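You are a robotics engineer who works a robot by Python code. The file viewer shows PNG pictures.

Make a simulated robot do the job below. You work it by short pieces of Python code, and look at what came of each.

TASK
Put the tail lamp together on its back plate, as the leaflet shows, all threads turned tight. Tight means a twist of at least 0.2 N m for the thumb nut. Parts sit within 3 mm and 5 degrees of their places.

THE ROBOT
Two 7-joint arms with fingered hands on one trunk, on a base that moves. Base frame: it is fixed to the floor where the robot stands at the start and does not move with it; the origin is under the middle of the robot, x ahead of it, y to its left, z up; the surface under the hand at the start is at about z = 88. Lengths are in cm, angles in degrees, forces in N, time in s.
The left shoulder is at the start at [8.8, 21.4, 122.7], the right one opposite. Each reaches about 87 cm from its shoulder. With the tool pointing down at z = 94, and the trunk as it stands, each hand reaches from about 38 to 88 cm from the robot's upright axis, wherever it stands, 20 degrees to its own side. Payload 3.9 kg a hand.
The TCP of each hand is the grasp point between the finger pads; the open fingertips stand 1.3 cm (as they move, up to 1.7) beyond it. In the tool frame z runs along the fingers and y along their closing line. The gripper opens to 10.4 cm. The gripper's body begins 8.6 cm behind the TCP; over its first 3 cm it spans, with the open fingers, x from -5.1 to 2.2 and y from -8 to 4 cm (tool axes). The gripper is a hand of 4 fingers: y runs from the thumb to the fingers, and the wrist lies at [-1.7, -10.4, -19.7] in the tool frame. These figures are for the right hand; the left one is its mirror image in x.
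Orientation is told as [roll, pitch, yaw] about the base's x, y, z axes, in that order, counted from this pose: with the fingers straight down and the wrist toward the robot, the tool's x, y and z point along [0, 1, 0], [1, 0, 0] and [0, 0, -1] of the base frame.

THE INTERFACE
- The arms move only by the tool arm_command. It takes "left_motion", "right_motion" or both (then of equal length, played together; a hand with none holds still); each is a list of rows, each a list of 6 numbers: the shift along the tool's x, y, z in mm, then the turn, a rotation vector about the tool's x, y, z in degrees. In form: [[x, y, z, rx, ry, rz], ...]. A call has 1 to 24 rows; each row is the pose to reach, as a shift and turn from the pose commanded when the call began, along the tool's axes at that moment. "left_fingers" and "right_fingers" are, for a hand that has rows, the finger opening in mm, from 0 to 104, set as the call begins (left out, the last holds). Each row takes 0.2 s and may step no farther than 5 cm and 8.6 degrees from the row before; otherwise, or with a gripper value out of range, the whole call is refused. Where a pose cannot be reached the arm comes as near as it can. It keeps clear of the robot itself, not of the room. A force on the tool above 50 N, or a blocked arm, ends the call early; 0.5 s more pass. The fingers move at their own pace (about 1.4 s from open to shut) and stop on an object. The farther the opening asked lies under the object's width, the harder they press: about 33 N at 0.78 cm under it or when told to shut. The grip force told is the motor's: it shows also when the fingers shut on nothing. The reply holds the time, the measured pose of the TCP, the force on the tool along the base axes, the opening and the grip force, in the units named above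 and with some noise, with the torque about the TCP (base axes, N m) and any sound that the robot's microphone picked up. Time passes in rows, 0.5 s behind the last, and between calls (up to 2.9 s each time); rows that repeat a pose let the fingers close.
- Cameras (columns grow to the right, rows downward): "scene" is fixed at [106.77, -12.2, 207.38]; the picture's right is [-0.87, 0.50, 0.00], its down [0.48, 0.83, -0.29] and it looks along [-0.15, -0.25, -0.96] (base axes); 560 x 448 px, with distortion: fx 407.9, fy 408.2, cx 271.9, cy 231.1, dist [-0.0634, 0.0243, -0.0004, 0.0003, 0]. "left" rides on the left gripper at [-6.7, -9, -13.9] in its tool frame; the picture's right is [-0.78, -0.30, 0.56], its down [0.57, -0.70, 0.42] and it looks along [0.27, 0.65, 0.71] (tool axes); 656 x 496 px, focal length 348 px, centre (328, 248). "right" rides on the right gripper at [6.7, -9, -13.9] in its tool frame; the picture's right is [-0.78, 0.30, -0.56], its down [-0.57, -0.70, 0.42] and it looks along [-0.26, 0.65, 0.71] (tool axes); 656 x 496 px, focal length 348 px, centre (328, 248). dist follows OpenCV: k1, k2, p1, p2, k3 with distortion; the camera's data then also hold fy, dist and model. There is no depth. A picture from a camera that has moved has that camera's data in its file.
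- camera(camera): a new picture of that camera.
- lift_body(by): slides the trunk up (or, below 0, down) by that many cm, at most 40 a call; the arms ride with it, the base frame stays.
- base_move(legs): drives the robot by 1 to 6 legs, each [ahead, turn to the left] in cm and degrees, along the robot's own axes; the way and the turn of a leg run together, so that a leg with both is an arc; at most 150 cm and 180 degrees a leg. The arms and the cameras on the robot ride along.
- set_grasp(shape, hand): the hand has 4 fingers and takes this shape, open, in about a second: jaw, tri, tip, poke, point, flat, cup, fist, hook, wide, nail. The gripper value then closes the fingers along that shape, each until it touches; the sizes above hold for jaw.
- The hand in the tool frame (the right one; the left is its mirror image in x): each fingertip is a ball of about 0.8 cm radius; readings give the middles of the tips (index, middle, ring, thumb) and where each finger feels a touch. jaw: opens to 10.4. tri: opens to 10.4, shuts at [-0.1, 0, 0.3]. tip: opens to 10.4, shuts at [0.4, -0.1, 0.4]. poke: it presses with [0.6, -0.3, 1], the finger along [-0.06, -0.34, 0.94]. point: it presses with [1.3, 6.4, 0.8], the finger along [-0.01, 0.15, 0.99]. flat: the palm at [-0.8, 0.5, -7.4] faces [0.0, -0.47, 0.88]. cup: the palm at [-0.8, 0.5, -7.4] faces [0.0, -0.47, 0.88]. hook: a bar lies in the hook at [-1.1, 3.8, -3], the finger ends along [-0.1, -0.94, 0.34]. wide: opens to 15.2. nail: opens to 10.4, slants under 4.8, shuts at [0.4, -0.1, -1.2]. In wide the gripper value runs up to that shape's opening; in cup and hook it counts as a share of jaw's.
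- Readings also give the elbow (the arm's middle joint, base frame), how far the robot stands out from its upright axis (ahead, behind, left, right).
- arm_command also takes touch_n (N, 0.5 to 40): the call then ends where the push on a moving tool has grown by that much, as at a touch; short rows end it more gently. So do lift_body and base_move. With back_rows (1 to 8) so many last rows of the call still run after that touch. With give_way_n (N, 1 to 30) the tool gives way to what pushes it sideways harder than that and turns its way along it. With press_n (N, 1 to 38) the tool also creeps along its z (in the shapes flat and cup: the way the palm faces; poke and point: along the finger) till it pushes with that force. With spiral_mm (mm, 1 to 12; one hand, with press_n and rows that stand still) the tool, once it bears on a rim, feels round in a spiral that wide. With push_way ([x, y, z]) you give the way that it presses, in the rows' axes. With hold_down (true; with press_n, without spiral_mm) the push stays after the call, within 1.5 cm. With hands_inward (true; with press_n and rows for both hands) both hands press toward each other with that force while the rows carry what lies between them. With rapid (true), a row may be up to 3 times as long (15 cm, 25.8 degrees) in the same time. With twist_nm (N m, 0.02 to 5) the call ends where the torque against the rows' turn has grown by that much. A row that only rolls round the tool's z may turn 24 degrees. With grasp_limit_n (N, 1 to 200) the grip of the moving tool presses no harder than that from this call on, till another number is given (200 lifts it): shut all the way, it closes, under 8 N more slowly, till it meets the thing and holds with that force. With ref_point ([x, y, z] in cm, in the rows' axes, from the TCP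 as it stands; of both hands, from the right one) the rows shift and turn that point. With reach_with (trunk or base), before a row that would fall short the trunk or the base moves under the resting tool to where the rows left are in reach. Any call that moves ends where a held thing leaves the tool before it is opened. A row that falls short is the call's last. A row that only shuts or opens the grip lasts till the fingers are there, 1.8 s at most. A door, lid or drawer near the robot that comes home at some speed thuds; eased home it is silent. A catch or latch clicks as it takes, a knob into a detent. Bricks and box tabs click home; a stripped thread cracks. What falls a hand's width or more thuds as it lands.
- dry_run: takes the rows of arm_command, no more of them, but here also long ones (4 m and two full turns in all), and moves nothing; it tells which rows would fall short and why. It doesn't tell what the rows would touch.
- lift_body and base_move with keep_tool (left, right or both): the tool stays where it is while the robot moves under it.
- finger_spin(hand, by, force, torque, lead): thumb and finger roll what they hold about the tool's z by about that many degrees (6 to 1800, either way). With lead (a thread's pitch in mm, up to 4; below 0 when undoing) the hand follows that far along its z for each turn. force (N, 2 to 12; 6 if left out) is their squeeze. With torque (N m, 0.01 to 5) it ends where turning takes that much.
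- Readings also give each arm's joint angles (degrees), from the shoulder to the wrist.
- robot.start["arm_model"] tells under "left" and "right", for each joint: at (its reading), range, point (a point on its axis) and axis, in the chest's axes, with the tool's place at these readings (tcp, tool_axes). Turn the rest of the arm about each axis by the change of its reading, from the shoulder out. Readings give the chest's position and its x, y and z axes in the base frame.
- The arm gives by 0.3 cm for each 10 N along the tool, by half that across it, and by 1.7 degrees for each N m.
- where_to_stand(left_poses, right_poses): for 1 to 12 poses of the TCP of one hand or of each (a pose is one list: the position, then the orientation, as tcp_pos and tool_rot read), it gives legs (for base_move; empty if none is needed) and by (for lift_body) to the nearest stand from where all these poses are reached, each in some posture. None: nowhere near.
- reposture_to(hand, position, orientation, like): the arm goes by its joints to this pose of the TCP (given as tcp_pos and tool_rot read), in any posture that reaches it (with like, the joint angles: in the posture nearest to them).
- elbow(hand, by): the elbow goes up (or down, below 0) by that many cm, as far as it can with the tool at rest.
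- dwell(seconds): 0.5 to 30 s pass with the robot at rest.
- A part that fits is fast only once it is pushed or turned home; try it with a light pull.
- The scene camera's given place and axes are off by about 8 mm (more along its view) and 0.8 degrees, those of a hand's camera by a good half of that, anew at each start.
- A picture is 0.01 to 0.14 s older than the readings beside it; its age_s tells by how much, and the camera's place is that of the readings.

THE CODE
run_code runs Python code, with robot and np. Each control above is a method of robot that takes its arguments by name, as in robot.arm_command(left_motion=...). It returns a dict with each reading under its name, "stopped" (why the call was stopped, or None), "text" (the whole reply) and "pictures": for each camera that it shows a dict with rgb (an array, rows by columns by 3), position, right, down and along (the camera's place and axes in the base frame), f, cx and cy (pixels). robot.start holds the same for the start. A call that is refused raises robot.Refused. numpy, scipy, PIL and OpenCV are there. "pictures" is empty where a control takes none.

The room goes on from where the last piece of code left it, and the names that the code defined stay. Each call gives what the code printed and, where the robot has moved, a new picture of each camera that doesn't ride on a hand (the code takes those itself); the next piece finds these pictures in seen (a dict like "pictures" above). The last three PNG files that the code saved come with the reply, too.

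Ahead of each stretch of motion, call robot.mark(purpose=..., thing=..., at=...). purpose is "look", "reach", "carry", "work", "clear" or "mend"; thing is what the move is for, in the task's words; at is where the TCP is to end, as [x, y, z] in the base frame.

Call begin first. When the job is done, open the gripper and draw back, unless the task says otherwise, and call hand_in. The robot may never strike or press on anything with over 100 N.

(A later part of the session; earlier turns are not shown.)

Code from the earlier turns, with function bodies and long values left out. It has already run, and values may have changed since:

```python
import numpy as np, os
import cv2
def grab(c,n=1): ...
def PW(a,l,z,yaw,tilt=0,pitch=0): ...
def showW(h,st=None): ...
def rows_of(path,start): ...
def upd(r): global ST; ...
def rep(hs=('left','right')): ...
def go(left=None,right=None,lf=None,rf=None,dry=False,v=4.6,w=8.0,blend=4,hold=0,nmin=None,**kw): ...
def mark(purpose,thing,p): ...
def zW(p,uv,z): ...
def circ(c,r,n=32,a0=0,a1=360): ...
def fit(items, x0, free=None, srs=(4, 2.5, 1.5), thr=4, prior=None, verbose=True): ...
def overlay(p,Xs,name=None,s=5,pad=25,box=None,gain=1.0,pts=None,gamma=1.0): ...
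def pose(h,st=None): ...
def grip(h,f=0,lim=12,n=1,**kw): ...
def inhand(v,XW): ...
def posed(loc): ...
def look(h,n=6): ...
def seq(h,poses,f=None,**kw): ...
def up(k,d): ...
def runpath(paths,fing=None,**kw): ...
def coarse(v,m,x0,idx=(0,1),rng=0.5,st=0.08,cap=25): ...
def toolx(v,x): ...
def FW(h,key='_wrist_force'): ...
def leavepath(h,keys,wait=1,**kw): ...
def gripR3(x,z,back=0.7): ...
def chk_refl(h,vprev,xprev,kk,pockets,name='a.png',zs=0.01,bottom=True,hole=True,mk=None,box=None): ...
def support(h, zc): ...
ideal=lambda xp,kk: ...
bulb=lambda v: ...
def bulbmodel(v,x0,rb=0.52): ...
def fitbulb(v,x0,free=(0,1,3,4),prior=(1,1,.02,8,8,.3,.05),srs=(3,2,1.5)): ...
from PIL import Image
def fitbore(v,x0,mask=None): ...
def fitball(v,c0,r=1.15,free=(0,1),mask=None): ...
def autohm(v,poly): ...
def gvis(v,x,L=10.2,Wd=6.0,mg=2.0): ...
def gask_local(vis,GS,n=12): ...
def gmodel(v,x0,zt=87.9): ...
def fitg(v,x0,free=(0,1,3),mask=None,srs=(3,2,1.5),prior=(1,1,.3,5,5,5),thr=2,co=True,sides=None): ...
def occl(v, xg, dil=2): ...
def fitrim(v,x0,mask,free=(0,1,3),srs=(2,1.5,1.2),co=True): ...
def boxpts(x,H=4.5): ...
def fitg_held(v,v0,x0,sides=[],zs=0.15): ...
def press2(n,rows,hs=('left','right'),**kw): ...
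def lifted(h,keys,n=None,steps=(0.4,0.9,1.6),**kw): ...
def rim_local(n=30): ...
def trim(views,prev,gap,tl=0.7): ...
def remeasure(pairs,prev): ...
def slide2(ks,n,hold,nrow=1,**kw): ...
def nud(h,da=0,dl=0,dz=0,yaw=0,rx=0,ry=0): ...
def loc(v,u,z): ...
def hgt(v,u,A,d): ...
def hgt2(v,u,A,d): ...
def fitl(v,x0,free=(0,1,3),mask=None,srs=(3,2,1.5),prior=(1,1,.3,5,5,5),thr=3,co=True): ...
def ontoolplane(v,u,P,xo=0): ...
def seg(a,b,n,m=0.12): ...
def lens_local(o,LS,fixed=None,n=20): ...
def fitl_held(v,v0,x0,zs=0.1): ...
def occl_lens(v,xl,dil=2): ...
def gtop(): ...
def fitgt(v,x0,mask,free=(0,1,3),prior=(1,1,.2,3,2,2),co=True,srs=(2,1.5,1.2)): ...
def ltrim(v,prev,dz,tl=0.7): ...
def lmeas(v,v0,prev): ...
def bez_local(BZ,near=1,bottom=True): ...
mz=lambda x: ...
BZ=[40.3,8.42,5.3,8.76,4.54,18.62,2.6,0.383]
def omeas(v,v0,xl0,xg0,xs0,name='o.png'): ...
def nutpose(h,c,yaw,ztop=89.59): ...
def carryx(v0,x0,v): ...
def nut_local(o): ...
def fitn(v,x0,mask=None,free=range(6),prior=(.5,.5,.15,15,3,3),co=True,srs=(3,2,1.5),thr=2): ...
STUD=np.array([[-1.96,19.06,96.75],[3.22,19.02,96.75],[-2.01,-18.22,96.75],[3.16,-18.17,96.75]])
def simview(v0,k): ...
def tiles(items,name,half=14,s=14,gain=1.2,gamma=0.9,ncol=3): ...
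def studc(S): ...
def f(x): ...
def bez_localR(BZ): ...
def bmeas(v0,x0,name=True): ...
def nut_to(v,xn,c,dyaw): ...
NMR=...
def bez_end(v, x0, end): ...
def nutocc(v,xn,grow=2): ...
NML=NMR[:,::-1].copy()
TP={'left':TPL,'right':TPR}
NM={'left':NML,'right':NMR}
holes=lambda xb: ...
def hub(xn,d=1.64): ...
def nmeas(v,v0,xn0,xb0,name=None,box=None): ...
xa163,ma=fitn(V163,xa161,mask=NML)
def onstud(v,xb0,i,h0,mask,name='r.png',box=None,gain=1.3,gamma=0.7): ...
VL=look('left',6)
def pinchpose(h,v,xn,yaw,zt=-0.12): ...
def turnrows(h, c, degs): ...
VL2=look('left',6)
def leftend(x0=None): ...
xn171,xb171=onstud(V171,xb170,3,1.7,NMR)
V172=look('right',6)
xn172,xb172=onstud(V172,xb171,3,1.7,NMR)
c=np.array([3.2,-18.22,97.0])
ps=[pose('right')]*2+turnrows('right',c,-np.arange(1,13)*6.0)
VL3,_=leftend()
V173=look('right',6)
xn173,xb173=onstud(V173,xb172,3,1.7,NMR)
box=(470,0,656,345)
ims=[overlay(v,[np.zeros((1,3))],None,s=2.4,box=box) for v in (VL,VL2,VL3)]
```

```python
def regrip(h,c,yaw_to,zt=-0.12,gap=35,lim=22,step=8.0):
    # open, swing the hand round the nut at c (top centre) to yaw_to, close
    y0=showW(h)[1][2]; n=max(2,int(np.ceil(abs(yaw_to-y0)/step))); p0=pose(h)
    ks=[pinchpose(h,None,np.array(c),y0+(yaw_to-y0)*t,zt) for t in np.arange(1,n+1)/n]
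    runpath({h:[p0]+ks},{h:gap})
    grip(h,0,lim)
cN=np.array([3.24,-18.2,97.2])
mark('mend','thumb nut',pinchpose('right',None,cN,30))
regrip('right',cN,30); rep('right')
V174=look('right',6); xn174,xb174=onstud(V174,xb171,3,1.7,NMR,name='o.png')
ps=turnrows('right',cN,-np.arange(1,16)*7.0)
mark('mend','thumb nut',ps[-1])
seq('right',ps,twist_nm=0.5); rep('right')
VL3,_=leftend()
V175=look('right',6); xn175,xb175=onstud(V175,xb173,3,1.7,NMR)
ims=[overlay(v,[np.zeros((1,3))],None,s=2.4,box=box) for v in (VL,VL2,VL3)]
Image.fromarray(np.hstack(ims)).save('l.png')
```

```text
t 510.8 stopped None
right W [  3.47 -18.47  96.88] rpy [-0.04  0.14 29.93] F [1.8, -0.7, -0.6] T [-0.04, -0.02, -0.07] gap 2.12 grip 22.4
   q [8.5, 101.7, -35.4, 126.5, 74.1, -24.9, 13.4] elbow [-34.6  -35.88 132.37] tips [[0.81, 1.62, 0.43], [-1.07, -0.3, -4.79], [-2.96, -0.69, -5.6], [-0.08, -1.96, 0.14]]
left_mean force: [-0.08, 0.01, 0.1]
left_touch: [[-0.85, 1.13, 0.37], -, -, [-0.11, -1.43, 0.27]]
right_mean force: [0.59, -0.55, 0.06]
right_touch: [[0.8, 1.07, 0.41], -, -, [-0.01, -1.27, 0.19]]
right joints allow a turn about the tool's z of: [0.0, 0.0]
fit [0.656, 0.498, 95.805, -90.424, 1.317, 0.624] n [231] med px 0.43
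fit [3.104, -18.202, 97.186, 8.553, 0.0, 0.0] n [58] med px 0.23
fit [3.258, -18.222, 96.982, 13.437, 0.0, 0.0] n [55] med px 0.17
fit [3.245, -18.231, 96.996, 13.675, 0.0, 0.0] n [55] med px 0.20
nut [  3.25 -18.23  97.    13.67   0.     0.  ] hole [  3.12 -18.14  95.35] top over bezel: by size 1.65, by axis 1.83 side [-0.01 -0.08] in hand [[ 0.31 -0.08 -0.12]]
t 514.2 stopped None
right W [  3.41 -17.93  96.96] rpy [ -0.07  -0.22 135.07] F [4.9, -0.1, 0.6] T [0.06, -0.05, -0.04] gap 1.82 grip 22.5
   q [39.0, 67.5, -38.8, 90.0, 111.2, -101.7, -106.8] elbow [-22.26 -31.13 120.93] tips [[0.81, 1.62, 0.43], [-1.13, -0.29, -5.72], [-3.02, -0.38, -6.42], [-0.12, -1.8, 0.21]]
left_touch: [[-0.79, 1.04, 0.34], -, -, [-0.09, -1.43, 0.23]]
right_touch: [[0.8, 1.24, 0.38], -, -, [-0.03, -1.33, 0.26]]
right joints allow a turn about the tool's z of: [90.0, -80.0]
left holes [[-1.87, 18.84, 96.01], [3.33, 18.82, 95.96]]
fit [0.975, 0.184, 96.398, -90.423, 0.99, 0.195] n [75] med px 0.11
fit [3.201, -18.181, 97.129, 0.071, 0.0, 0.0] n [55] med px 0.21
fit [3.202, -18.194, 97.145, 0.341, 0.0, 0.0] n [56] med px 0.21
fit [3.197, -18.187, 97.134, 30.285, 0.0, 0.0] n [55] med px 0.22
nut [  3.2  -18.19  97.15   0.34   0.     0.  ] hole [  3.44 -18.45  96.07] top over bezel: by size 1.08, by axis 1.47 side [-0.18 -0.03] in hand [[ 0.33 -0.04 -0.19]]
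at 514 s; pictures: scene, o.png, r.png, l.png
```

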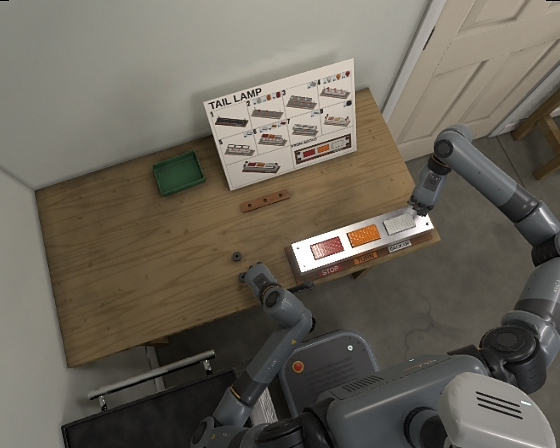

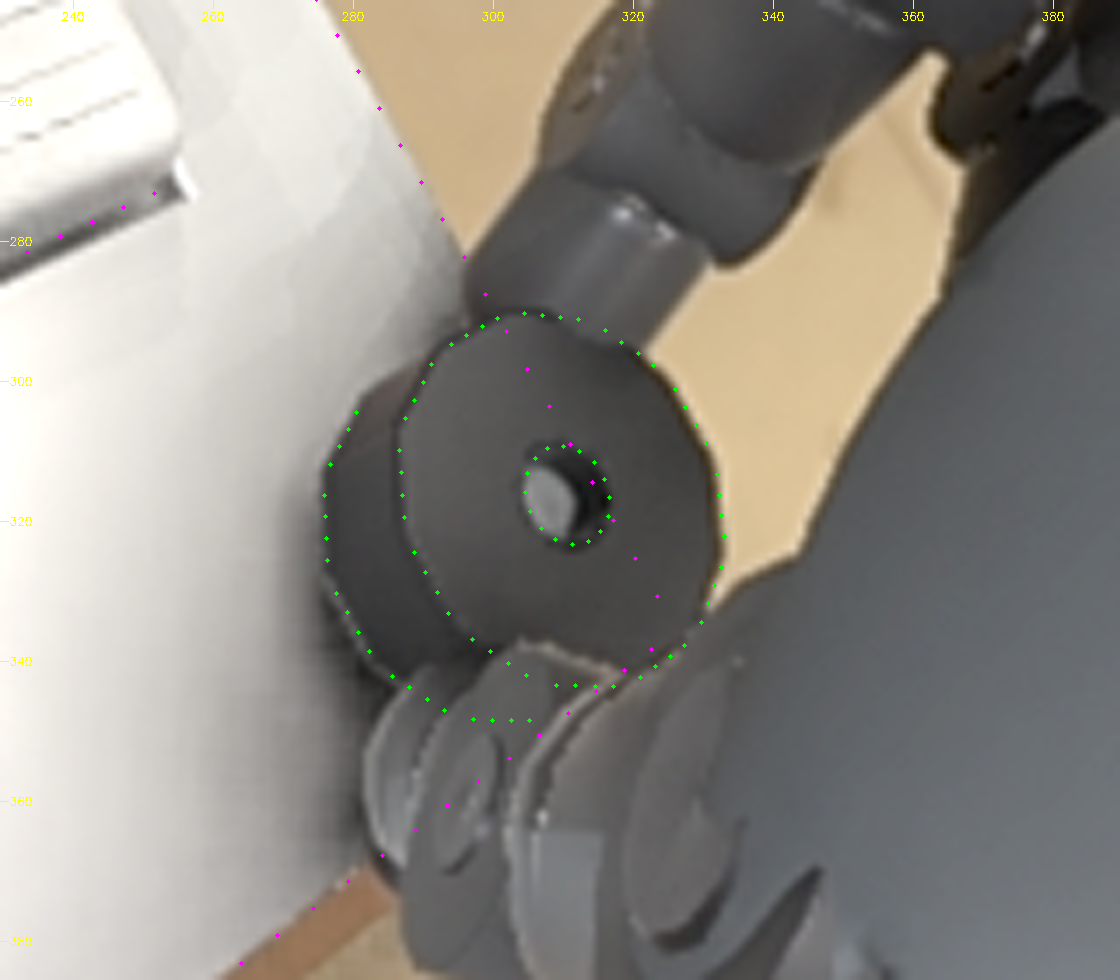

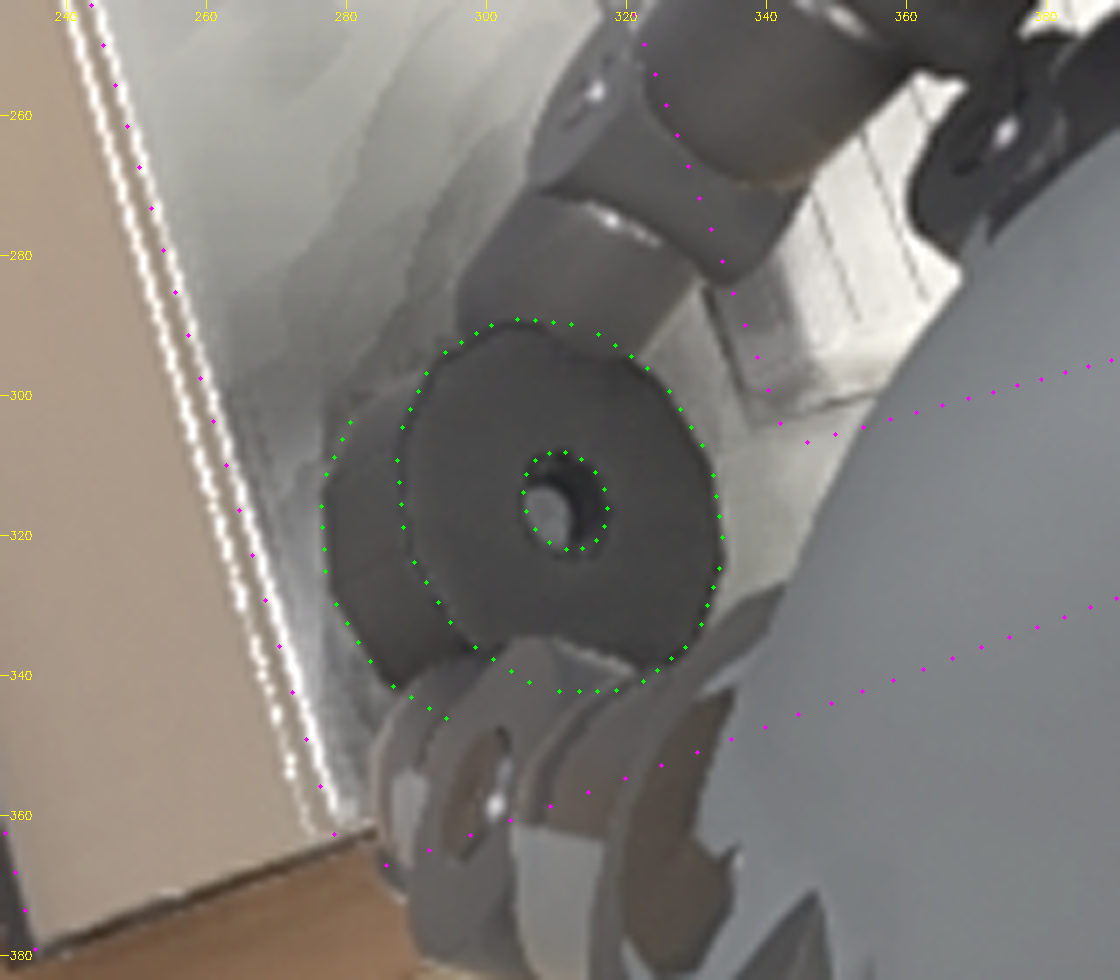

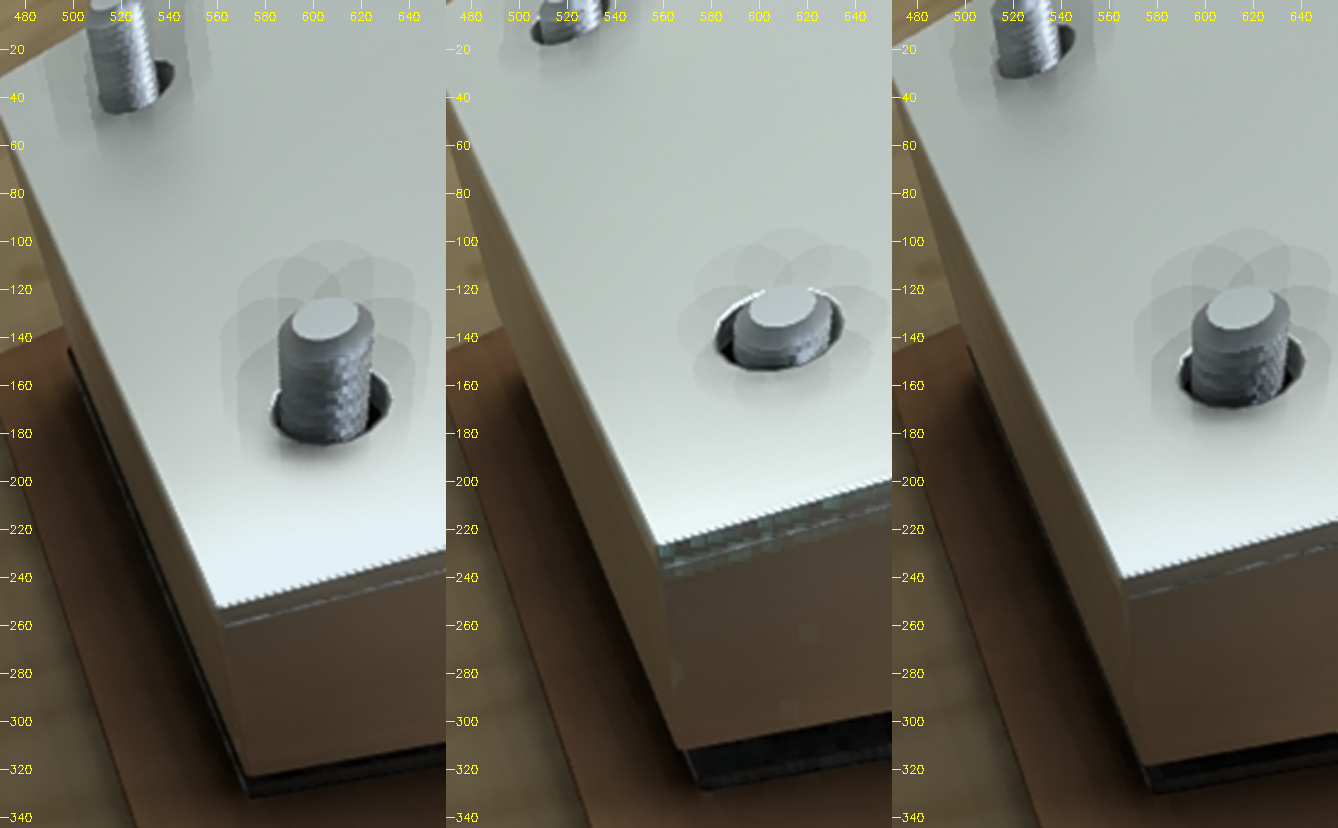

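```python
print(zW(VL3,(615,128.5),96.78),zW(VL,(605.5,132.5),96.78))
xa,ma=fitn(VL3,xa163,mask=NML); print(inhand(VL3,xa[:3])); VA=VL3
kL=nut_to(VA,np.r_[xa[:4],0,0],[-1.9,18.98,99.5],0)
pl=lifted('left',[up(pose('left'),10.5),up(kL,0.5),kL],steps=(0.5,1.2,2.2),blend=2.5,v=3.5)
p0=pose('right'); kW=PW(7,-25,101,95)
pr=leavepath('right',[up(p0,3),kW],wait=1,blend=2,n=len(pl)-1)
print(len(pl),len(pr)); N=max(len(pl),len(pr)); pl+=[pl[-1]]*(N-len(pl)); pr+=[pr[-1]]*(N-len(pr))
print(robot.dry_run(left_motion=rows_of(pl,pose('left')),right_motion=rows_of(pr,pose('right')))['text'])
mark('carry','thumb nut',kL)
runpath({'left':pl,'right':pr},{'right':38}); rep()
V176=look('left',8); V177=look('right',6)
xn176,m=fitn(V176,carryx(VA,xa,V176),mask=NML); print(inhand(V176,xn176[:3]))
overlay(V176,[m(xn176)[0],studc(STUD)[1]],'l.png',s=5,box=(256,180,526,420),gain=1.0,gamma=0.9)
Image.fromarray(V177['rgb']).resize((1312,992),Image.BICUBIC).save('r.png')
```

```text
[-1.91 19.01 96.78] [-1.92 19.   96.78]
fit [-1.007, 30.357, 89.529, -20.232, -0.187, -1.299] n [61] med px 0.23
[[-0.33  0.   -0.01]]
10 10
every row is in reach
left fingertips at the last pose, as now bent (base frame): [[88.8, -29.3, 99.0], [90.4, -27.2, 105.2], [92.3, -26.7, 105.8], [89.1, -25.6, 99.1]]
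right fingertips at the last pose, as now bent (base frame): [[45.8, -27.4, 100.7], [43.9, -29.1, 106.8], [43.5, -31.0, 107.5], [42.3, -27.9, 100.9]]
t 518.0 stopped stopped in row 9 (left hand): the arm was blocked (forearm on something outside); the commanded pose is now the measured one
left W [-1.59 25.07 99.88] rpy [ 0.12 -0.2  19.21] F [0.2, 0.3, 0.2] T [0.01, -0.02, 0.02] gap 2.21 grip 5.6
   q [15.8, 30.8, -50.0, 135.0, -4.8, -110.5, 74.5] elbow [-27.38  49.9  103.65] tips [[-0.8, 1.61, 0.39], [1.12, -0.2, -5.79], [2.98, -0.45, -6.39], [-0.01, -1.92, 0.3]]
right W [  5.97 -23.29 100.82] rpy [ -0.28   0.59 104.86] F [-0.2, 0.2, 0.4] T [-0.03, -0.02, 0.01] gap 3.73 grip 0.0
   q [35.2, 74.7, -31.1, 85.8, 116.5, -92.1, -89.8] elbow [-24.87 -33.51 123.73] tips [[0.94, 2.5, 0.35], [-1.13, -0.3, -4.67], [-3.01, -0.72, -5.41], [-0.01, -2.76, 0.34]]
left_touch: [[-0.83, 1.12, 0.38], -, -, [-0.11, -1.44, 0.29]]
left joints allow a turn about the tool's z of: [280.0, -30.0]
right joints allow a turn about the tool's z of: [70.0, -100.0]
the left forearm leant on something, up to 29 N
stops so far: 1
stopped in row 9 (left hand): the arm was blocked (forearm on something outside); the commanded pose is now the measured one
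fit [-1.578, 24.673, 100.062, -25.104, 0.954, 0.875] n [59] med px 0.17
[[-0.38 -0.11 -0.18]]
at 518 s; pictures: scene, l.png, r.png
```

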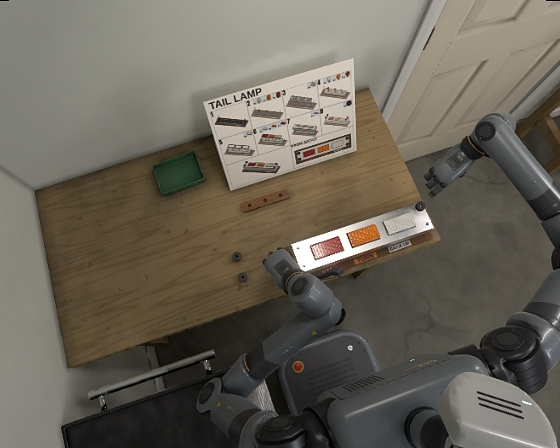

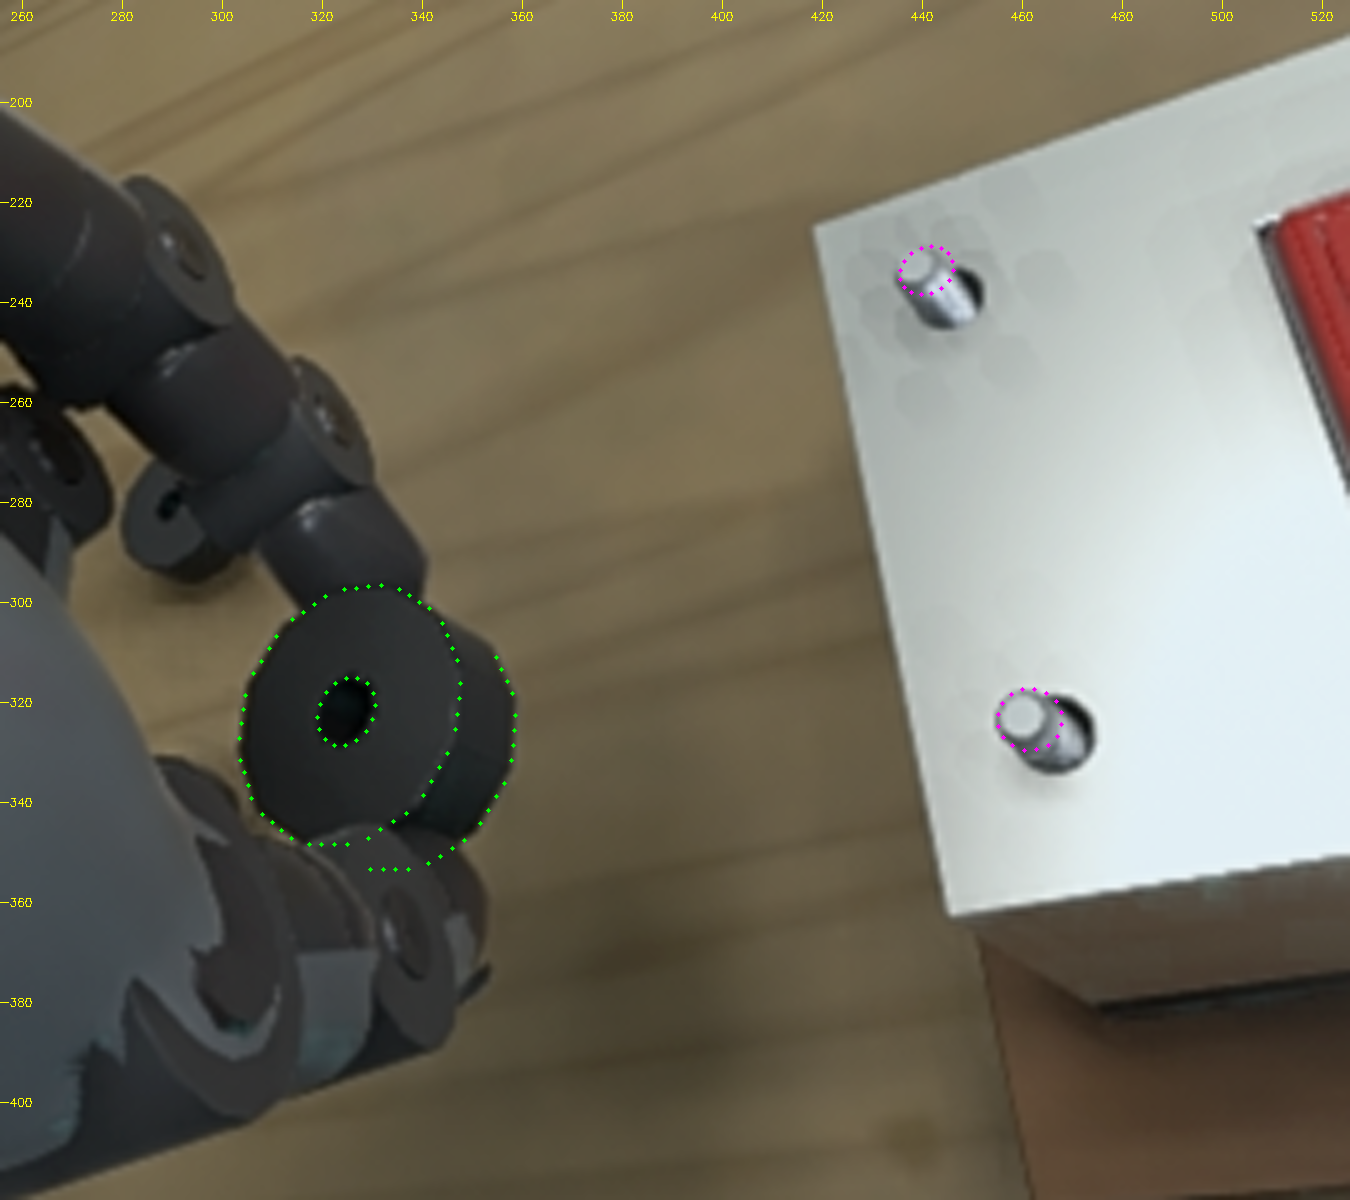

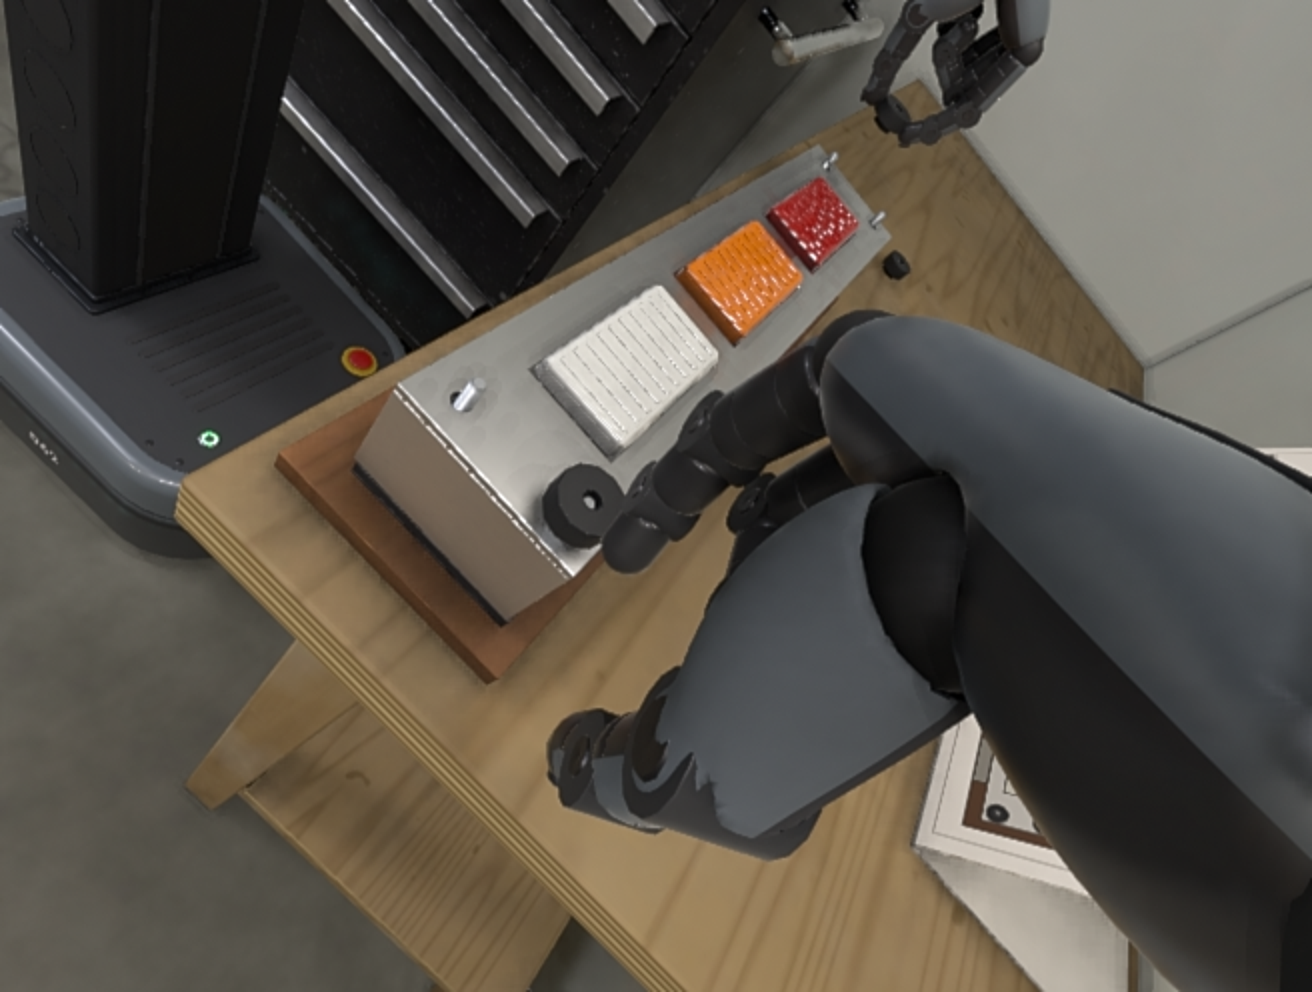

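```python
mark('mend','thumb nut',pose('left'))
upd(robot.elbow(hand='left',by=14)); rep('left')
sc2=grab('scene',6)
def crop(p,box,s): x0,y0,x1,y1=box; return cv2.resize(p['rgb'][y0:y1,x0:x1],None,fx=s,fy=s,interpolation=cv2.INTER_CUBIC)
b=(60,320,330,448)
ims=[crop(robot.start['pictures']['scene'],b,4.5),crop(sc2,b,4.5)]
Image.fromarray(np.clip(255*(np.vstack(ims)/255.)**0.7,0,255).astype(np.uint8)).save('s.png')
```

```text
t 519.4 stopped None
left W [-1.56 25.12 99.85] rpy [ 0.13 -0.27 19.3 ] F [0.2, 0.4, 0.3] T [0.02, -0.01, 0.0] gap 2.25 grip 5.7
   q [44.2, 56.0, -71.7, 141.2, 21.6, -102.9, 106.1] elbow [-18.55  57.54 117.18] tips [[-0.8, 1.61, 0.39], [1.12, -0.2, -5.79], [2.98, -0.45, -6.39], [-0.01, -1.92, 0.3]]
left_touch: [[-0.81, 1.07, 0.38], -, -, [-0.07, -1.44, 0.27]]
stops so far: 1
at 519 s; pictures: scene, s.png
```

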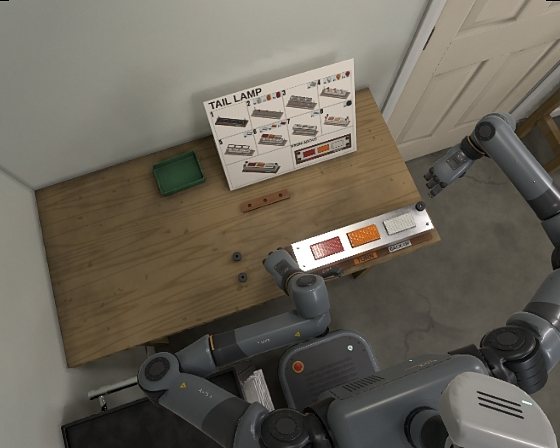

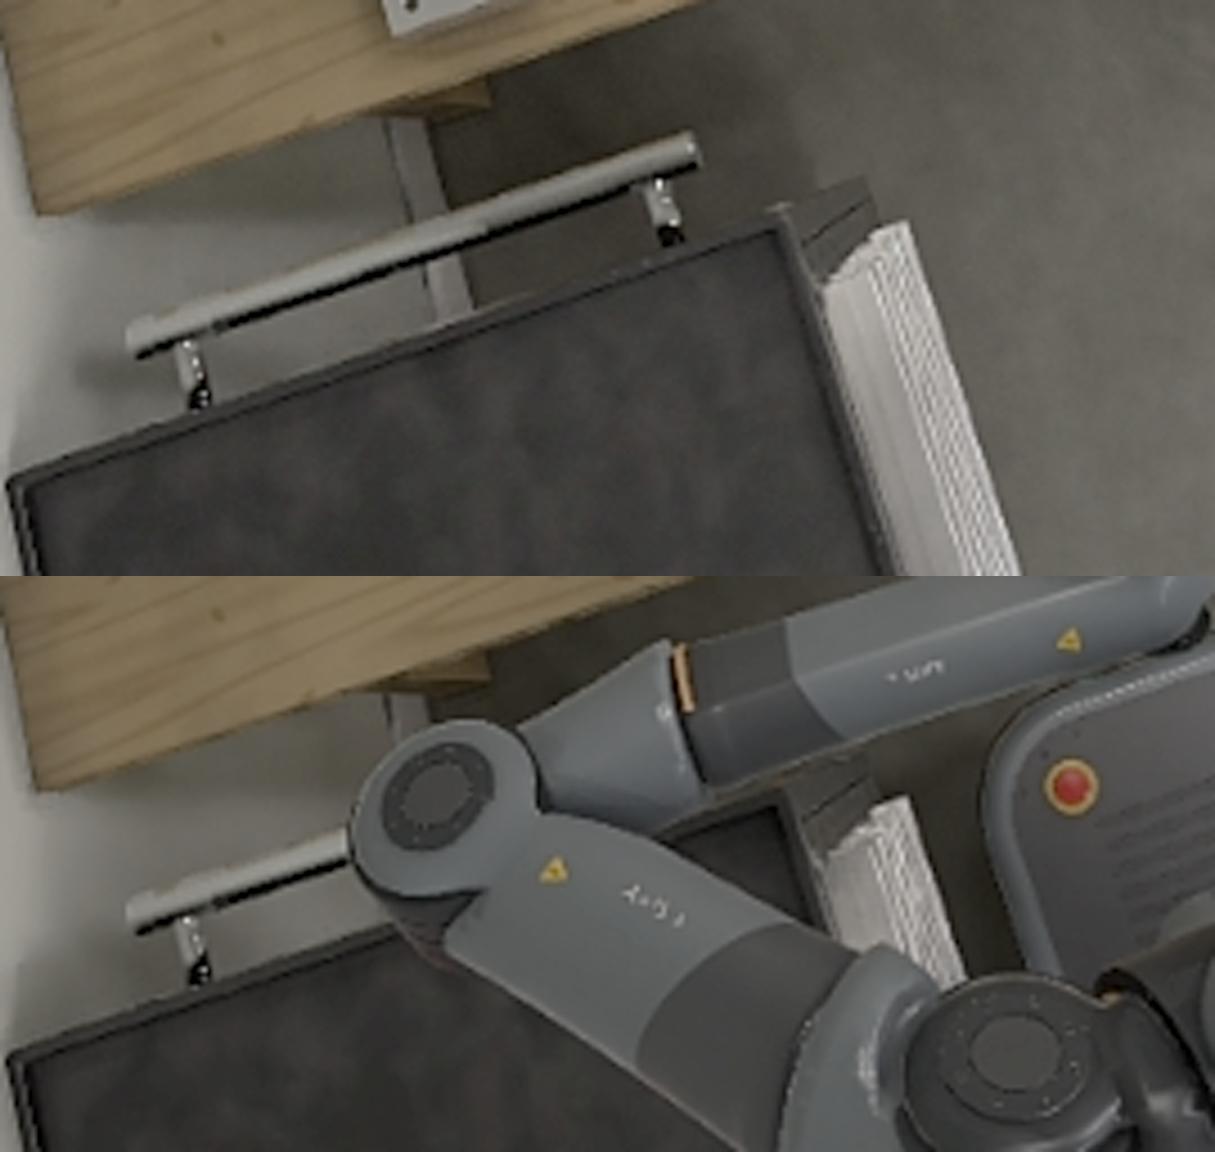

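```python
for z in (96.7,96.8,96.9):
    a,b=zW(V176,(460.2,322.8),z),zW(V176,(439.3,232.3),z); print(a.round(2),b.round(2),np.linalg.norm(a-b).round(3))
V178=look('left',6); xn178,m=fitn(V178,carryx(V176,xn176,V178),mask=NML); print(inhand(V178,xn178[:3]))
S0=zW(V176,(460.2,322.8),96.8)
kL=nut_to(V178,np.r_[xn178[:4],0,0],[S0[0],S0[1],99.55],45-showW('left')[1][2])
mark('carry','thumb nut',kL)
go(left=[kL],v=2.5,w=6); rep('left')
V179=look('left',8)
xn179,m=fitn(V179,carryx(V178,xn178,V179),mask=NML); print(inhand(V179,xn179[:3]))
overlay(V179,[m(xn179)[0],studc(STUD)[1]],'l.png',s=5,box=(256,180,526,420),gain=1.0,gamma=0.9)
```

```text
[-1.94 19.1  96.7 ] [ 3.3  19.07 96.7 ] 5.238
[-1.97 19.08 96.8 ] [ 3.24 19.05 96.8 ] 5.208
[-2.   19.06 96.9 ] [ 3.18 19.03 96.9 ] 5.177
fit [-1.531, 24.71, 100.037, -24.043, 0.936, 0.6] n [60] med px 0.16
[[-0.39 -0.11 -0.18]]
t 520.9 stopped None
left W [-2.15 19.53 99.47] rpy [ 0.1  -0.55 45.04] F [0.0, 0.2, -0.4] T [-0.02, -0.04, 0.0] gap 2.25 grip 6.4
   q [68.3, 40.1, -85.7, 130.8, 48.1, -115.5, 147.3] elbow [-10.03  48.16 122.36] tips [[-0.8, 1.61, 0.39], [1.12, -0.2, -5.79], [2.98, -0.45, -6.39], [-0.01, -1.92, 0.3]]
left_touch: [[-0.89, 1.1, 0.39], -, -, [-0.12, -1.38, 0.34]]
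left joints allow a turn about the tool's z of: [120.0, -20.0]
stops so far: 1
fit [-1.935, 19.163, 99.659, 2.757, 0.579, 1.806] n [61] med px 0.20
[[-0.41 -0.11 -0.19]]
at 521 s; pictures: scene, l.png
```

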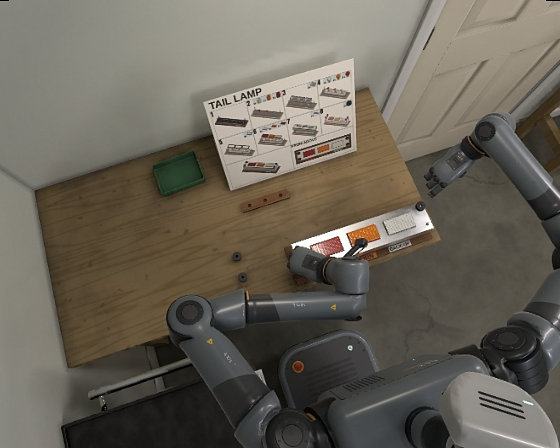

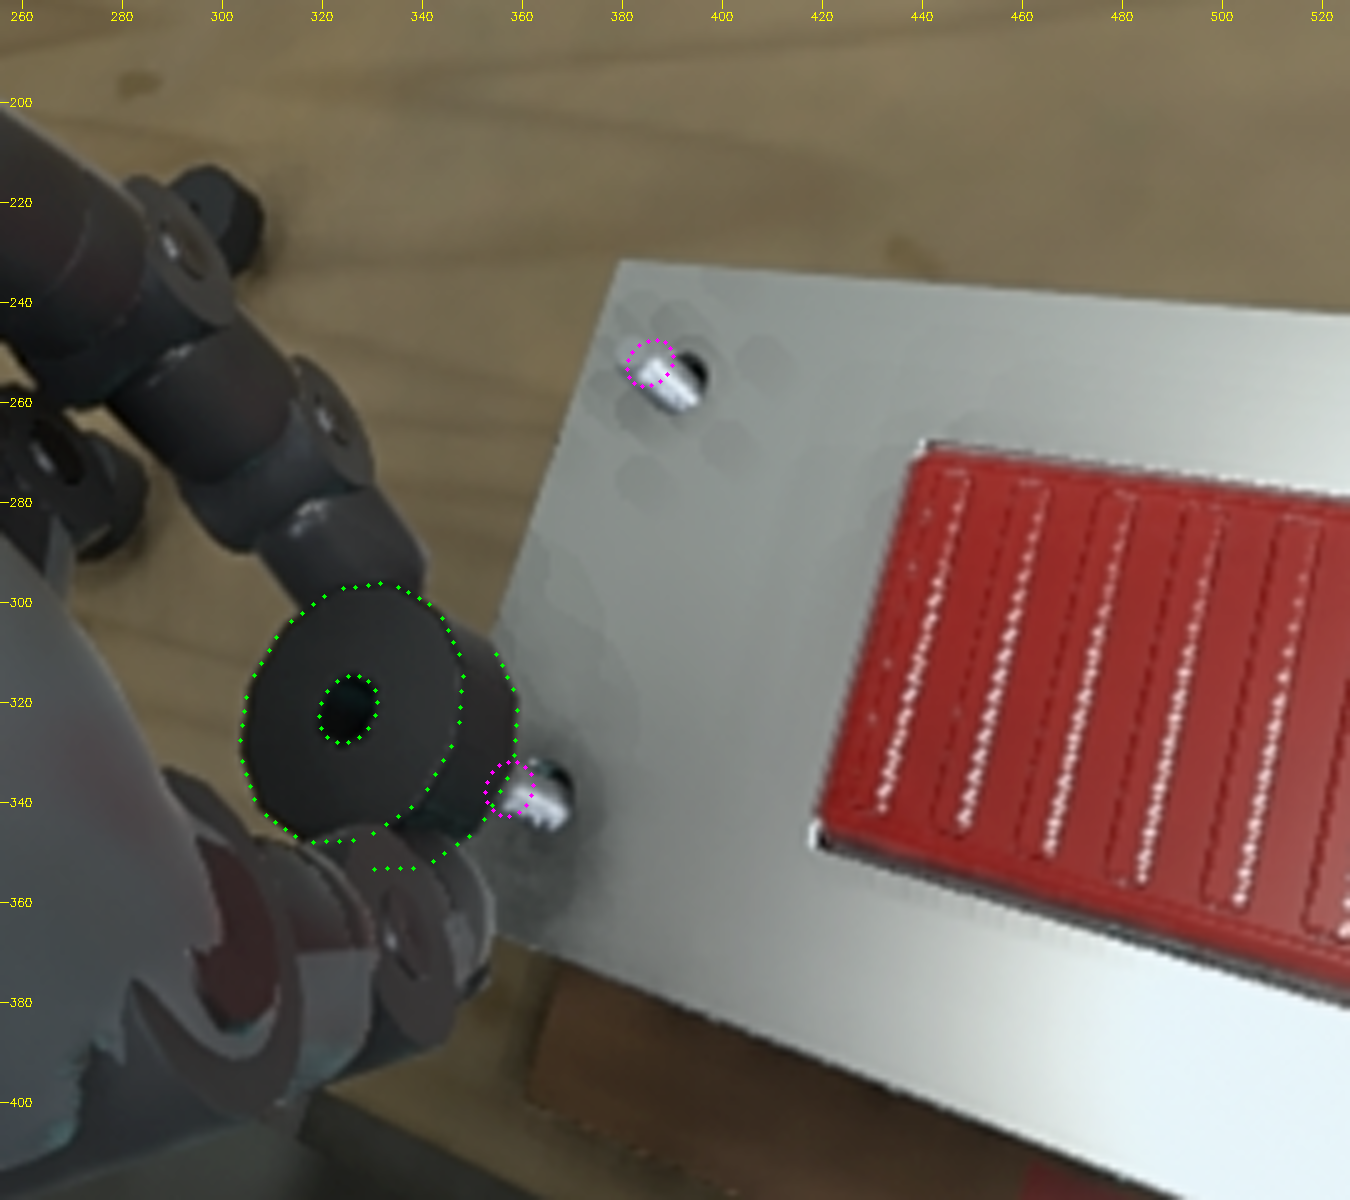

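```python
def fitbez(v,xb0,xn=None,extra=None,pr=(.3,.3,.3,.3,.5,.3),zs=False):
    h=v['hand']; v['mask']=TP[h].copy()
    if xn is not None: v['mask']|=nutocc(v,xn,3)
    if extra is not None: v['mask']|=extra
    me=posed(bez_end(v,xb0,1)); x0=coarse(v,me,xb0,rng=0.32,st=0.04)
    xb=fit([(v,me)],x0,free=range(6),srs=(3,2.5,2,1.5),thr=3,prior=pr); print('holes',holes(xb).round(2).tolist()); return xb,me
xb0=np.array([0.65,0.4,95.7,-90.1,0.8,0.2])
xb176,me=fitbez(V176,xb0,xn176)
xb179,me=fitbez(V179,xb176,xn179)
S0_176=zW(V176,(460.2,322.8),96.82); S1_176=zW(V176,(439.3,232.3),96.82)
rel0=S0_176-holes(xb176)[0]; rel1=S1_176-holes(xb176)[1]; print(rel0,rel1)
St=np.array([holes(xb179)[0]+rel0,holes(xb179)[1]+rel1]); print(St,'hub',hub(xn179,1.55),'diff',St[0]-hub(xn179,1.55))
hc=np.vstack([circ(c,BZ[7],16)[0] for c in holes(xb179)[:2]])
tiles([(V179,[hc]+studc(St),c-[0,0,0.4]) for c in St],'o.png',half=18,s=18,gain=1.2,gamma=1.0,ncol=2)
overlay(V179,[me(xb179)[0]],'l.png',s=3,box=(300,150,656,496),gain=1.0,gamma=0.9)
```

```text
fit [0.667, 0.285, 95.574, -90.283, 0.42, 0.654] n [122] med px 0.08
holes [[-1.84, 18.92, 95.74], [3.36, 18.89, 95.68], [-2.03, -18.32, 95.47], [3.17, -18.35, 95.41]]
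fit [0.644, 0.455, 95.528, -90.392, 0.412, -0.193] n [112] med px 0.10
holes [[-1.83, 19.09, 95.65], [3.37, 19.06, 95.67], [-2.08, -18.15, 95.39], [3.12, -18.18, 95.4]]
[-0.13  0.16  1.08] [-0.13  0.16  1.14]
[[-1.96 19.25 96.73]
 [ 3.24 19.21 96.81]] hub [-1.98 19.18 98.11] diff [ 0.02  0.07 -1.38]
[339, 320] [367, 235]
at 521 s; pictures: o.png, l.png
```

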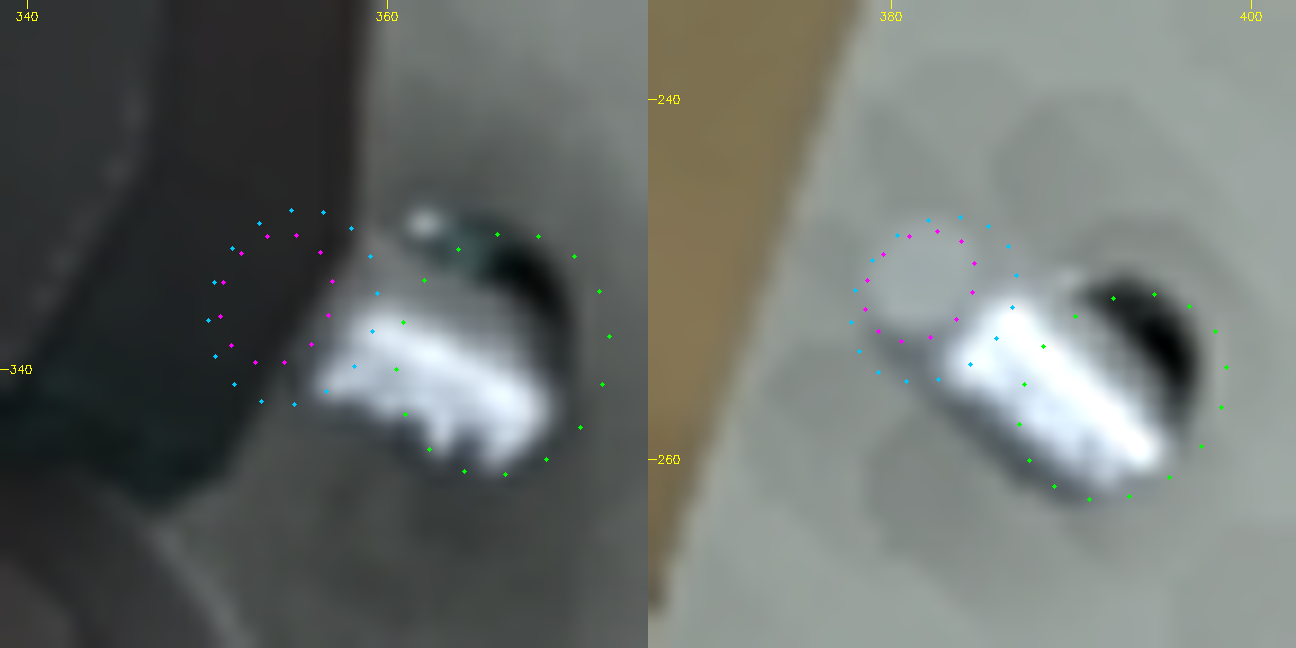

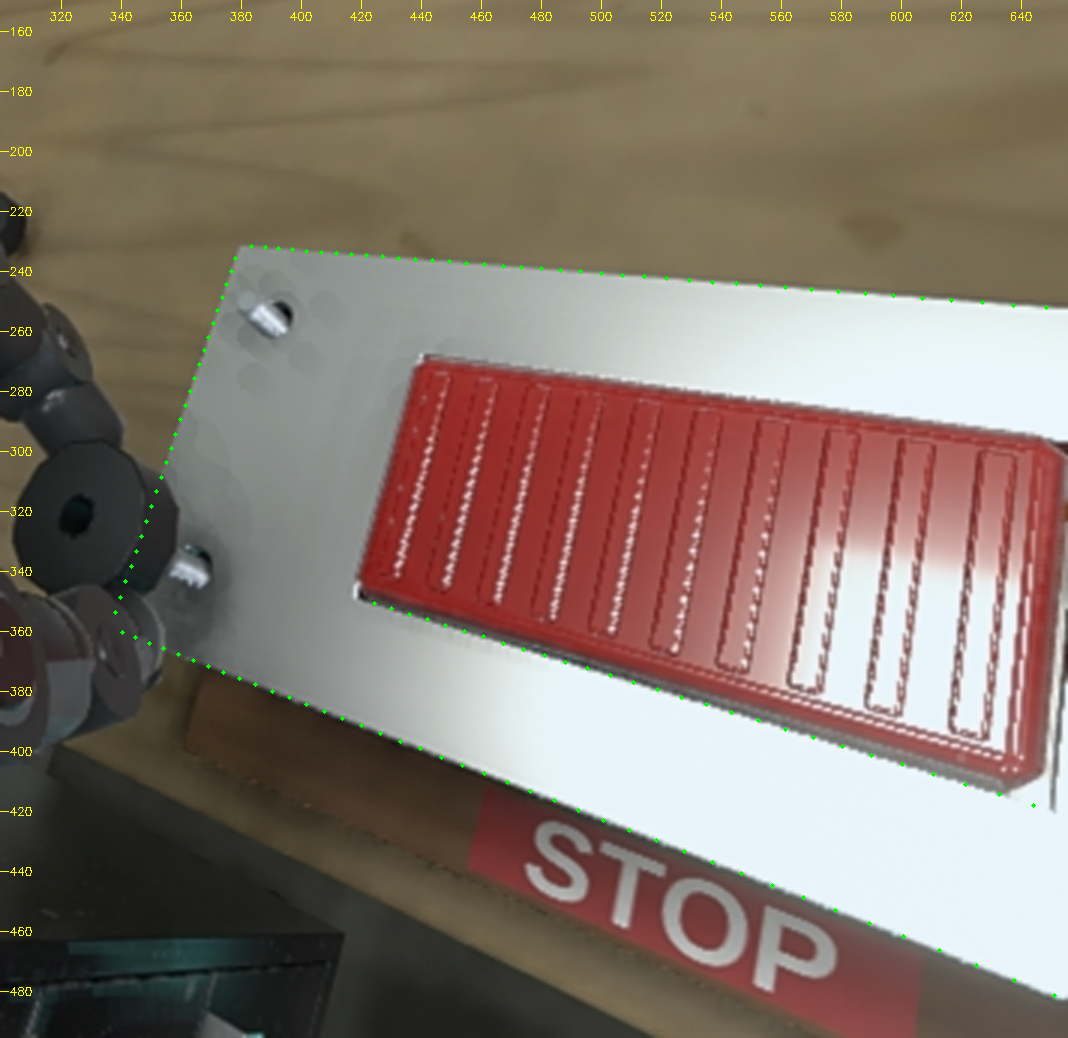

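```python
St=St+np.array([0.03,0.02,0]); rel0=St[0]-holes(xb179)[0]; rel1=St[1]-holes(xb179)[1]
d=St[0]+[0,0,0.3]-hub(xn179,1.55); print(d)
k=nud('left',*d)
mark('carry','thumb nut',k)
go(left=[k],nmin=3); rep('left')
def nlook(h,v0,xn0,xb0,i,rels,extra=None,name='l.png'):
    v=look(h,8); xn,m=fitn(v,carryx(v0,xn0,v),mask=NM[h],co=False,prior=(.3,.3,.1,15,2,2)); print('nut in hand',inhand(v,xn[:3]))
    xb,me=fitbez(v,xb0,xn,extra,pr=(.3,.3,.1,.2,.2,.2)); S={j:holes(xb)[j]+r_ for j,r_ in rels.items()}
    d=S[i]-hub(xn,1.55); print('== stud-hub',d.round(2),'top over stud %.2f'%(xn[2]-S[i][2]))
    overlay(v,[m(xn)[0]]+studc(list(S.values()))+[me(xb)[0]],name,s=6,box=(270,210,480,400) if h=='left' else (176,210,386,400),gain=1.2,gamma=0.85)
    return v,xn,xb,d
V180,xn180,xb180,d=nlook('left',V179,xn179,xb179,0,{0:rel0,1:rel1})
```

```text
[ 0.05  0.09 -1.08]
t 522.0 stopped None
left W [-2.21 19.51 98.15] rpy [ 0.11 -0.45 44.87] F [0.5, 0.4, -0.1] T [0.0, -0.01, -0.01] gap 2.25 grip 6.2
   q [72.8, 40.4, -91.2, 130.2, 50.0, -110.8, 150.5] elbow [ -9.46  47.3  124.32] tips [[-0.8, 1.61, 0.39], [1.12, -0.2, -5.79], [2.98, -0.45, -6.39], [-0.01, -1.92, 0.3]]
left_touch: [[-0.81, 1.04, 0.45], -, -, [-0.07, -1.4, 0.3]]
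left joints allow a turn about the tool's z of: [130.0, -20.0]
stops so far: 1
fit [-2.0, 19.144, 98.342, 2.462, 0.616, 1.258] n [61] med px 0.18
nut in hand [[-0.41 -0.11 -0.19]]
fit [0.576, 0.427, 95.349, -90.438, 0.439, -0.294] n [107] med px 0.12
holes [[-1.88, 19.07, 95.48], [3.32, 19.03, 95.51], [-2.17, -18.17, 95.19], [3.03, -18.21, 95.22]]
== stud-hub [ 0.05  0.08 -0.23] top over stud 1.78
at 522 s; pictures: scene, l.png
```

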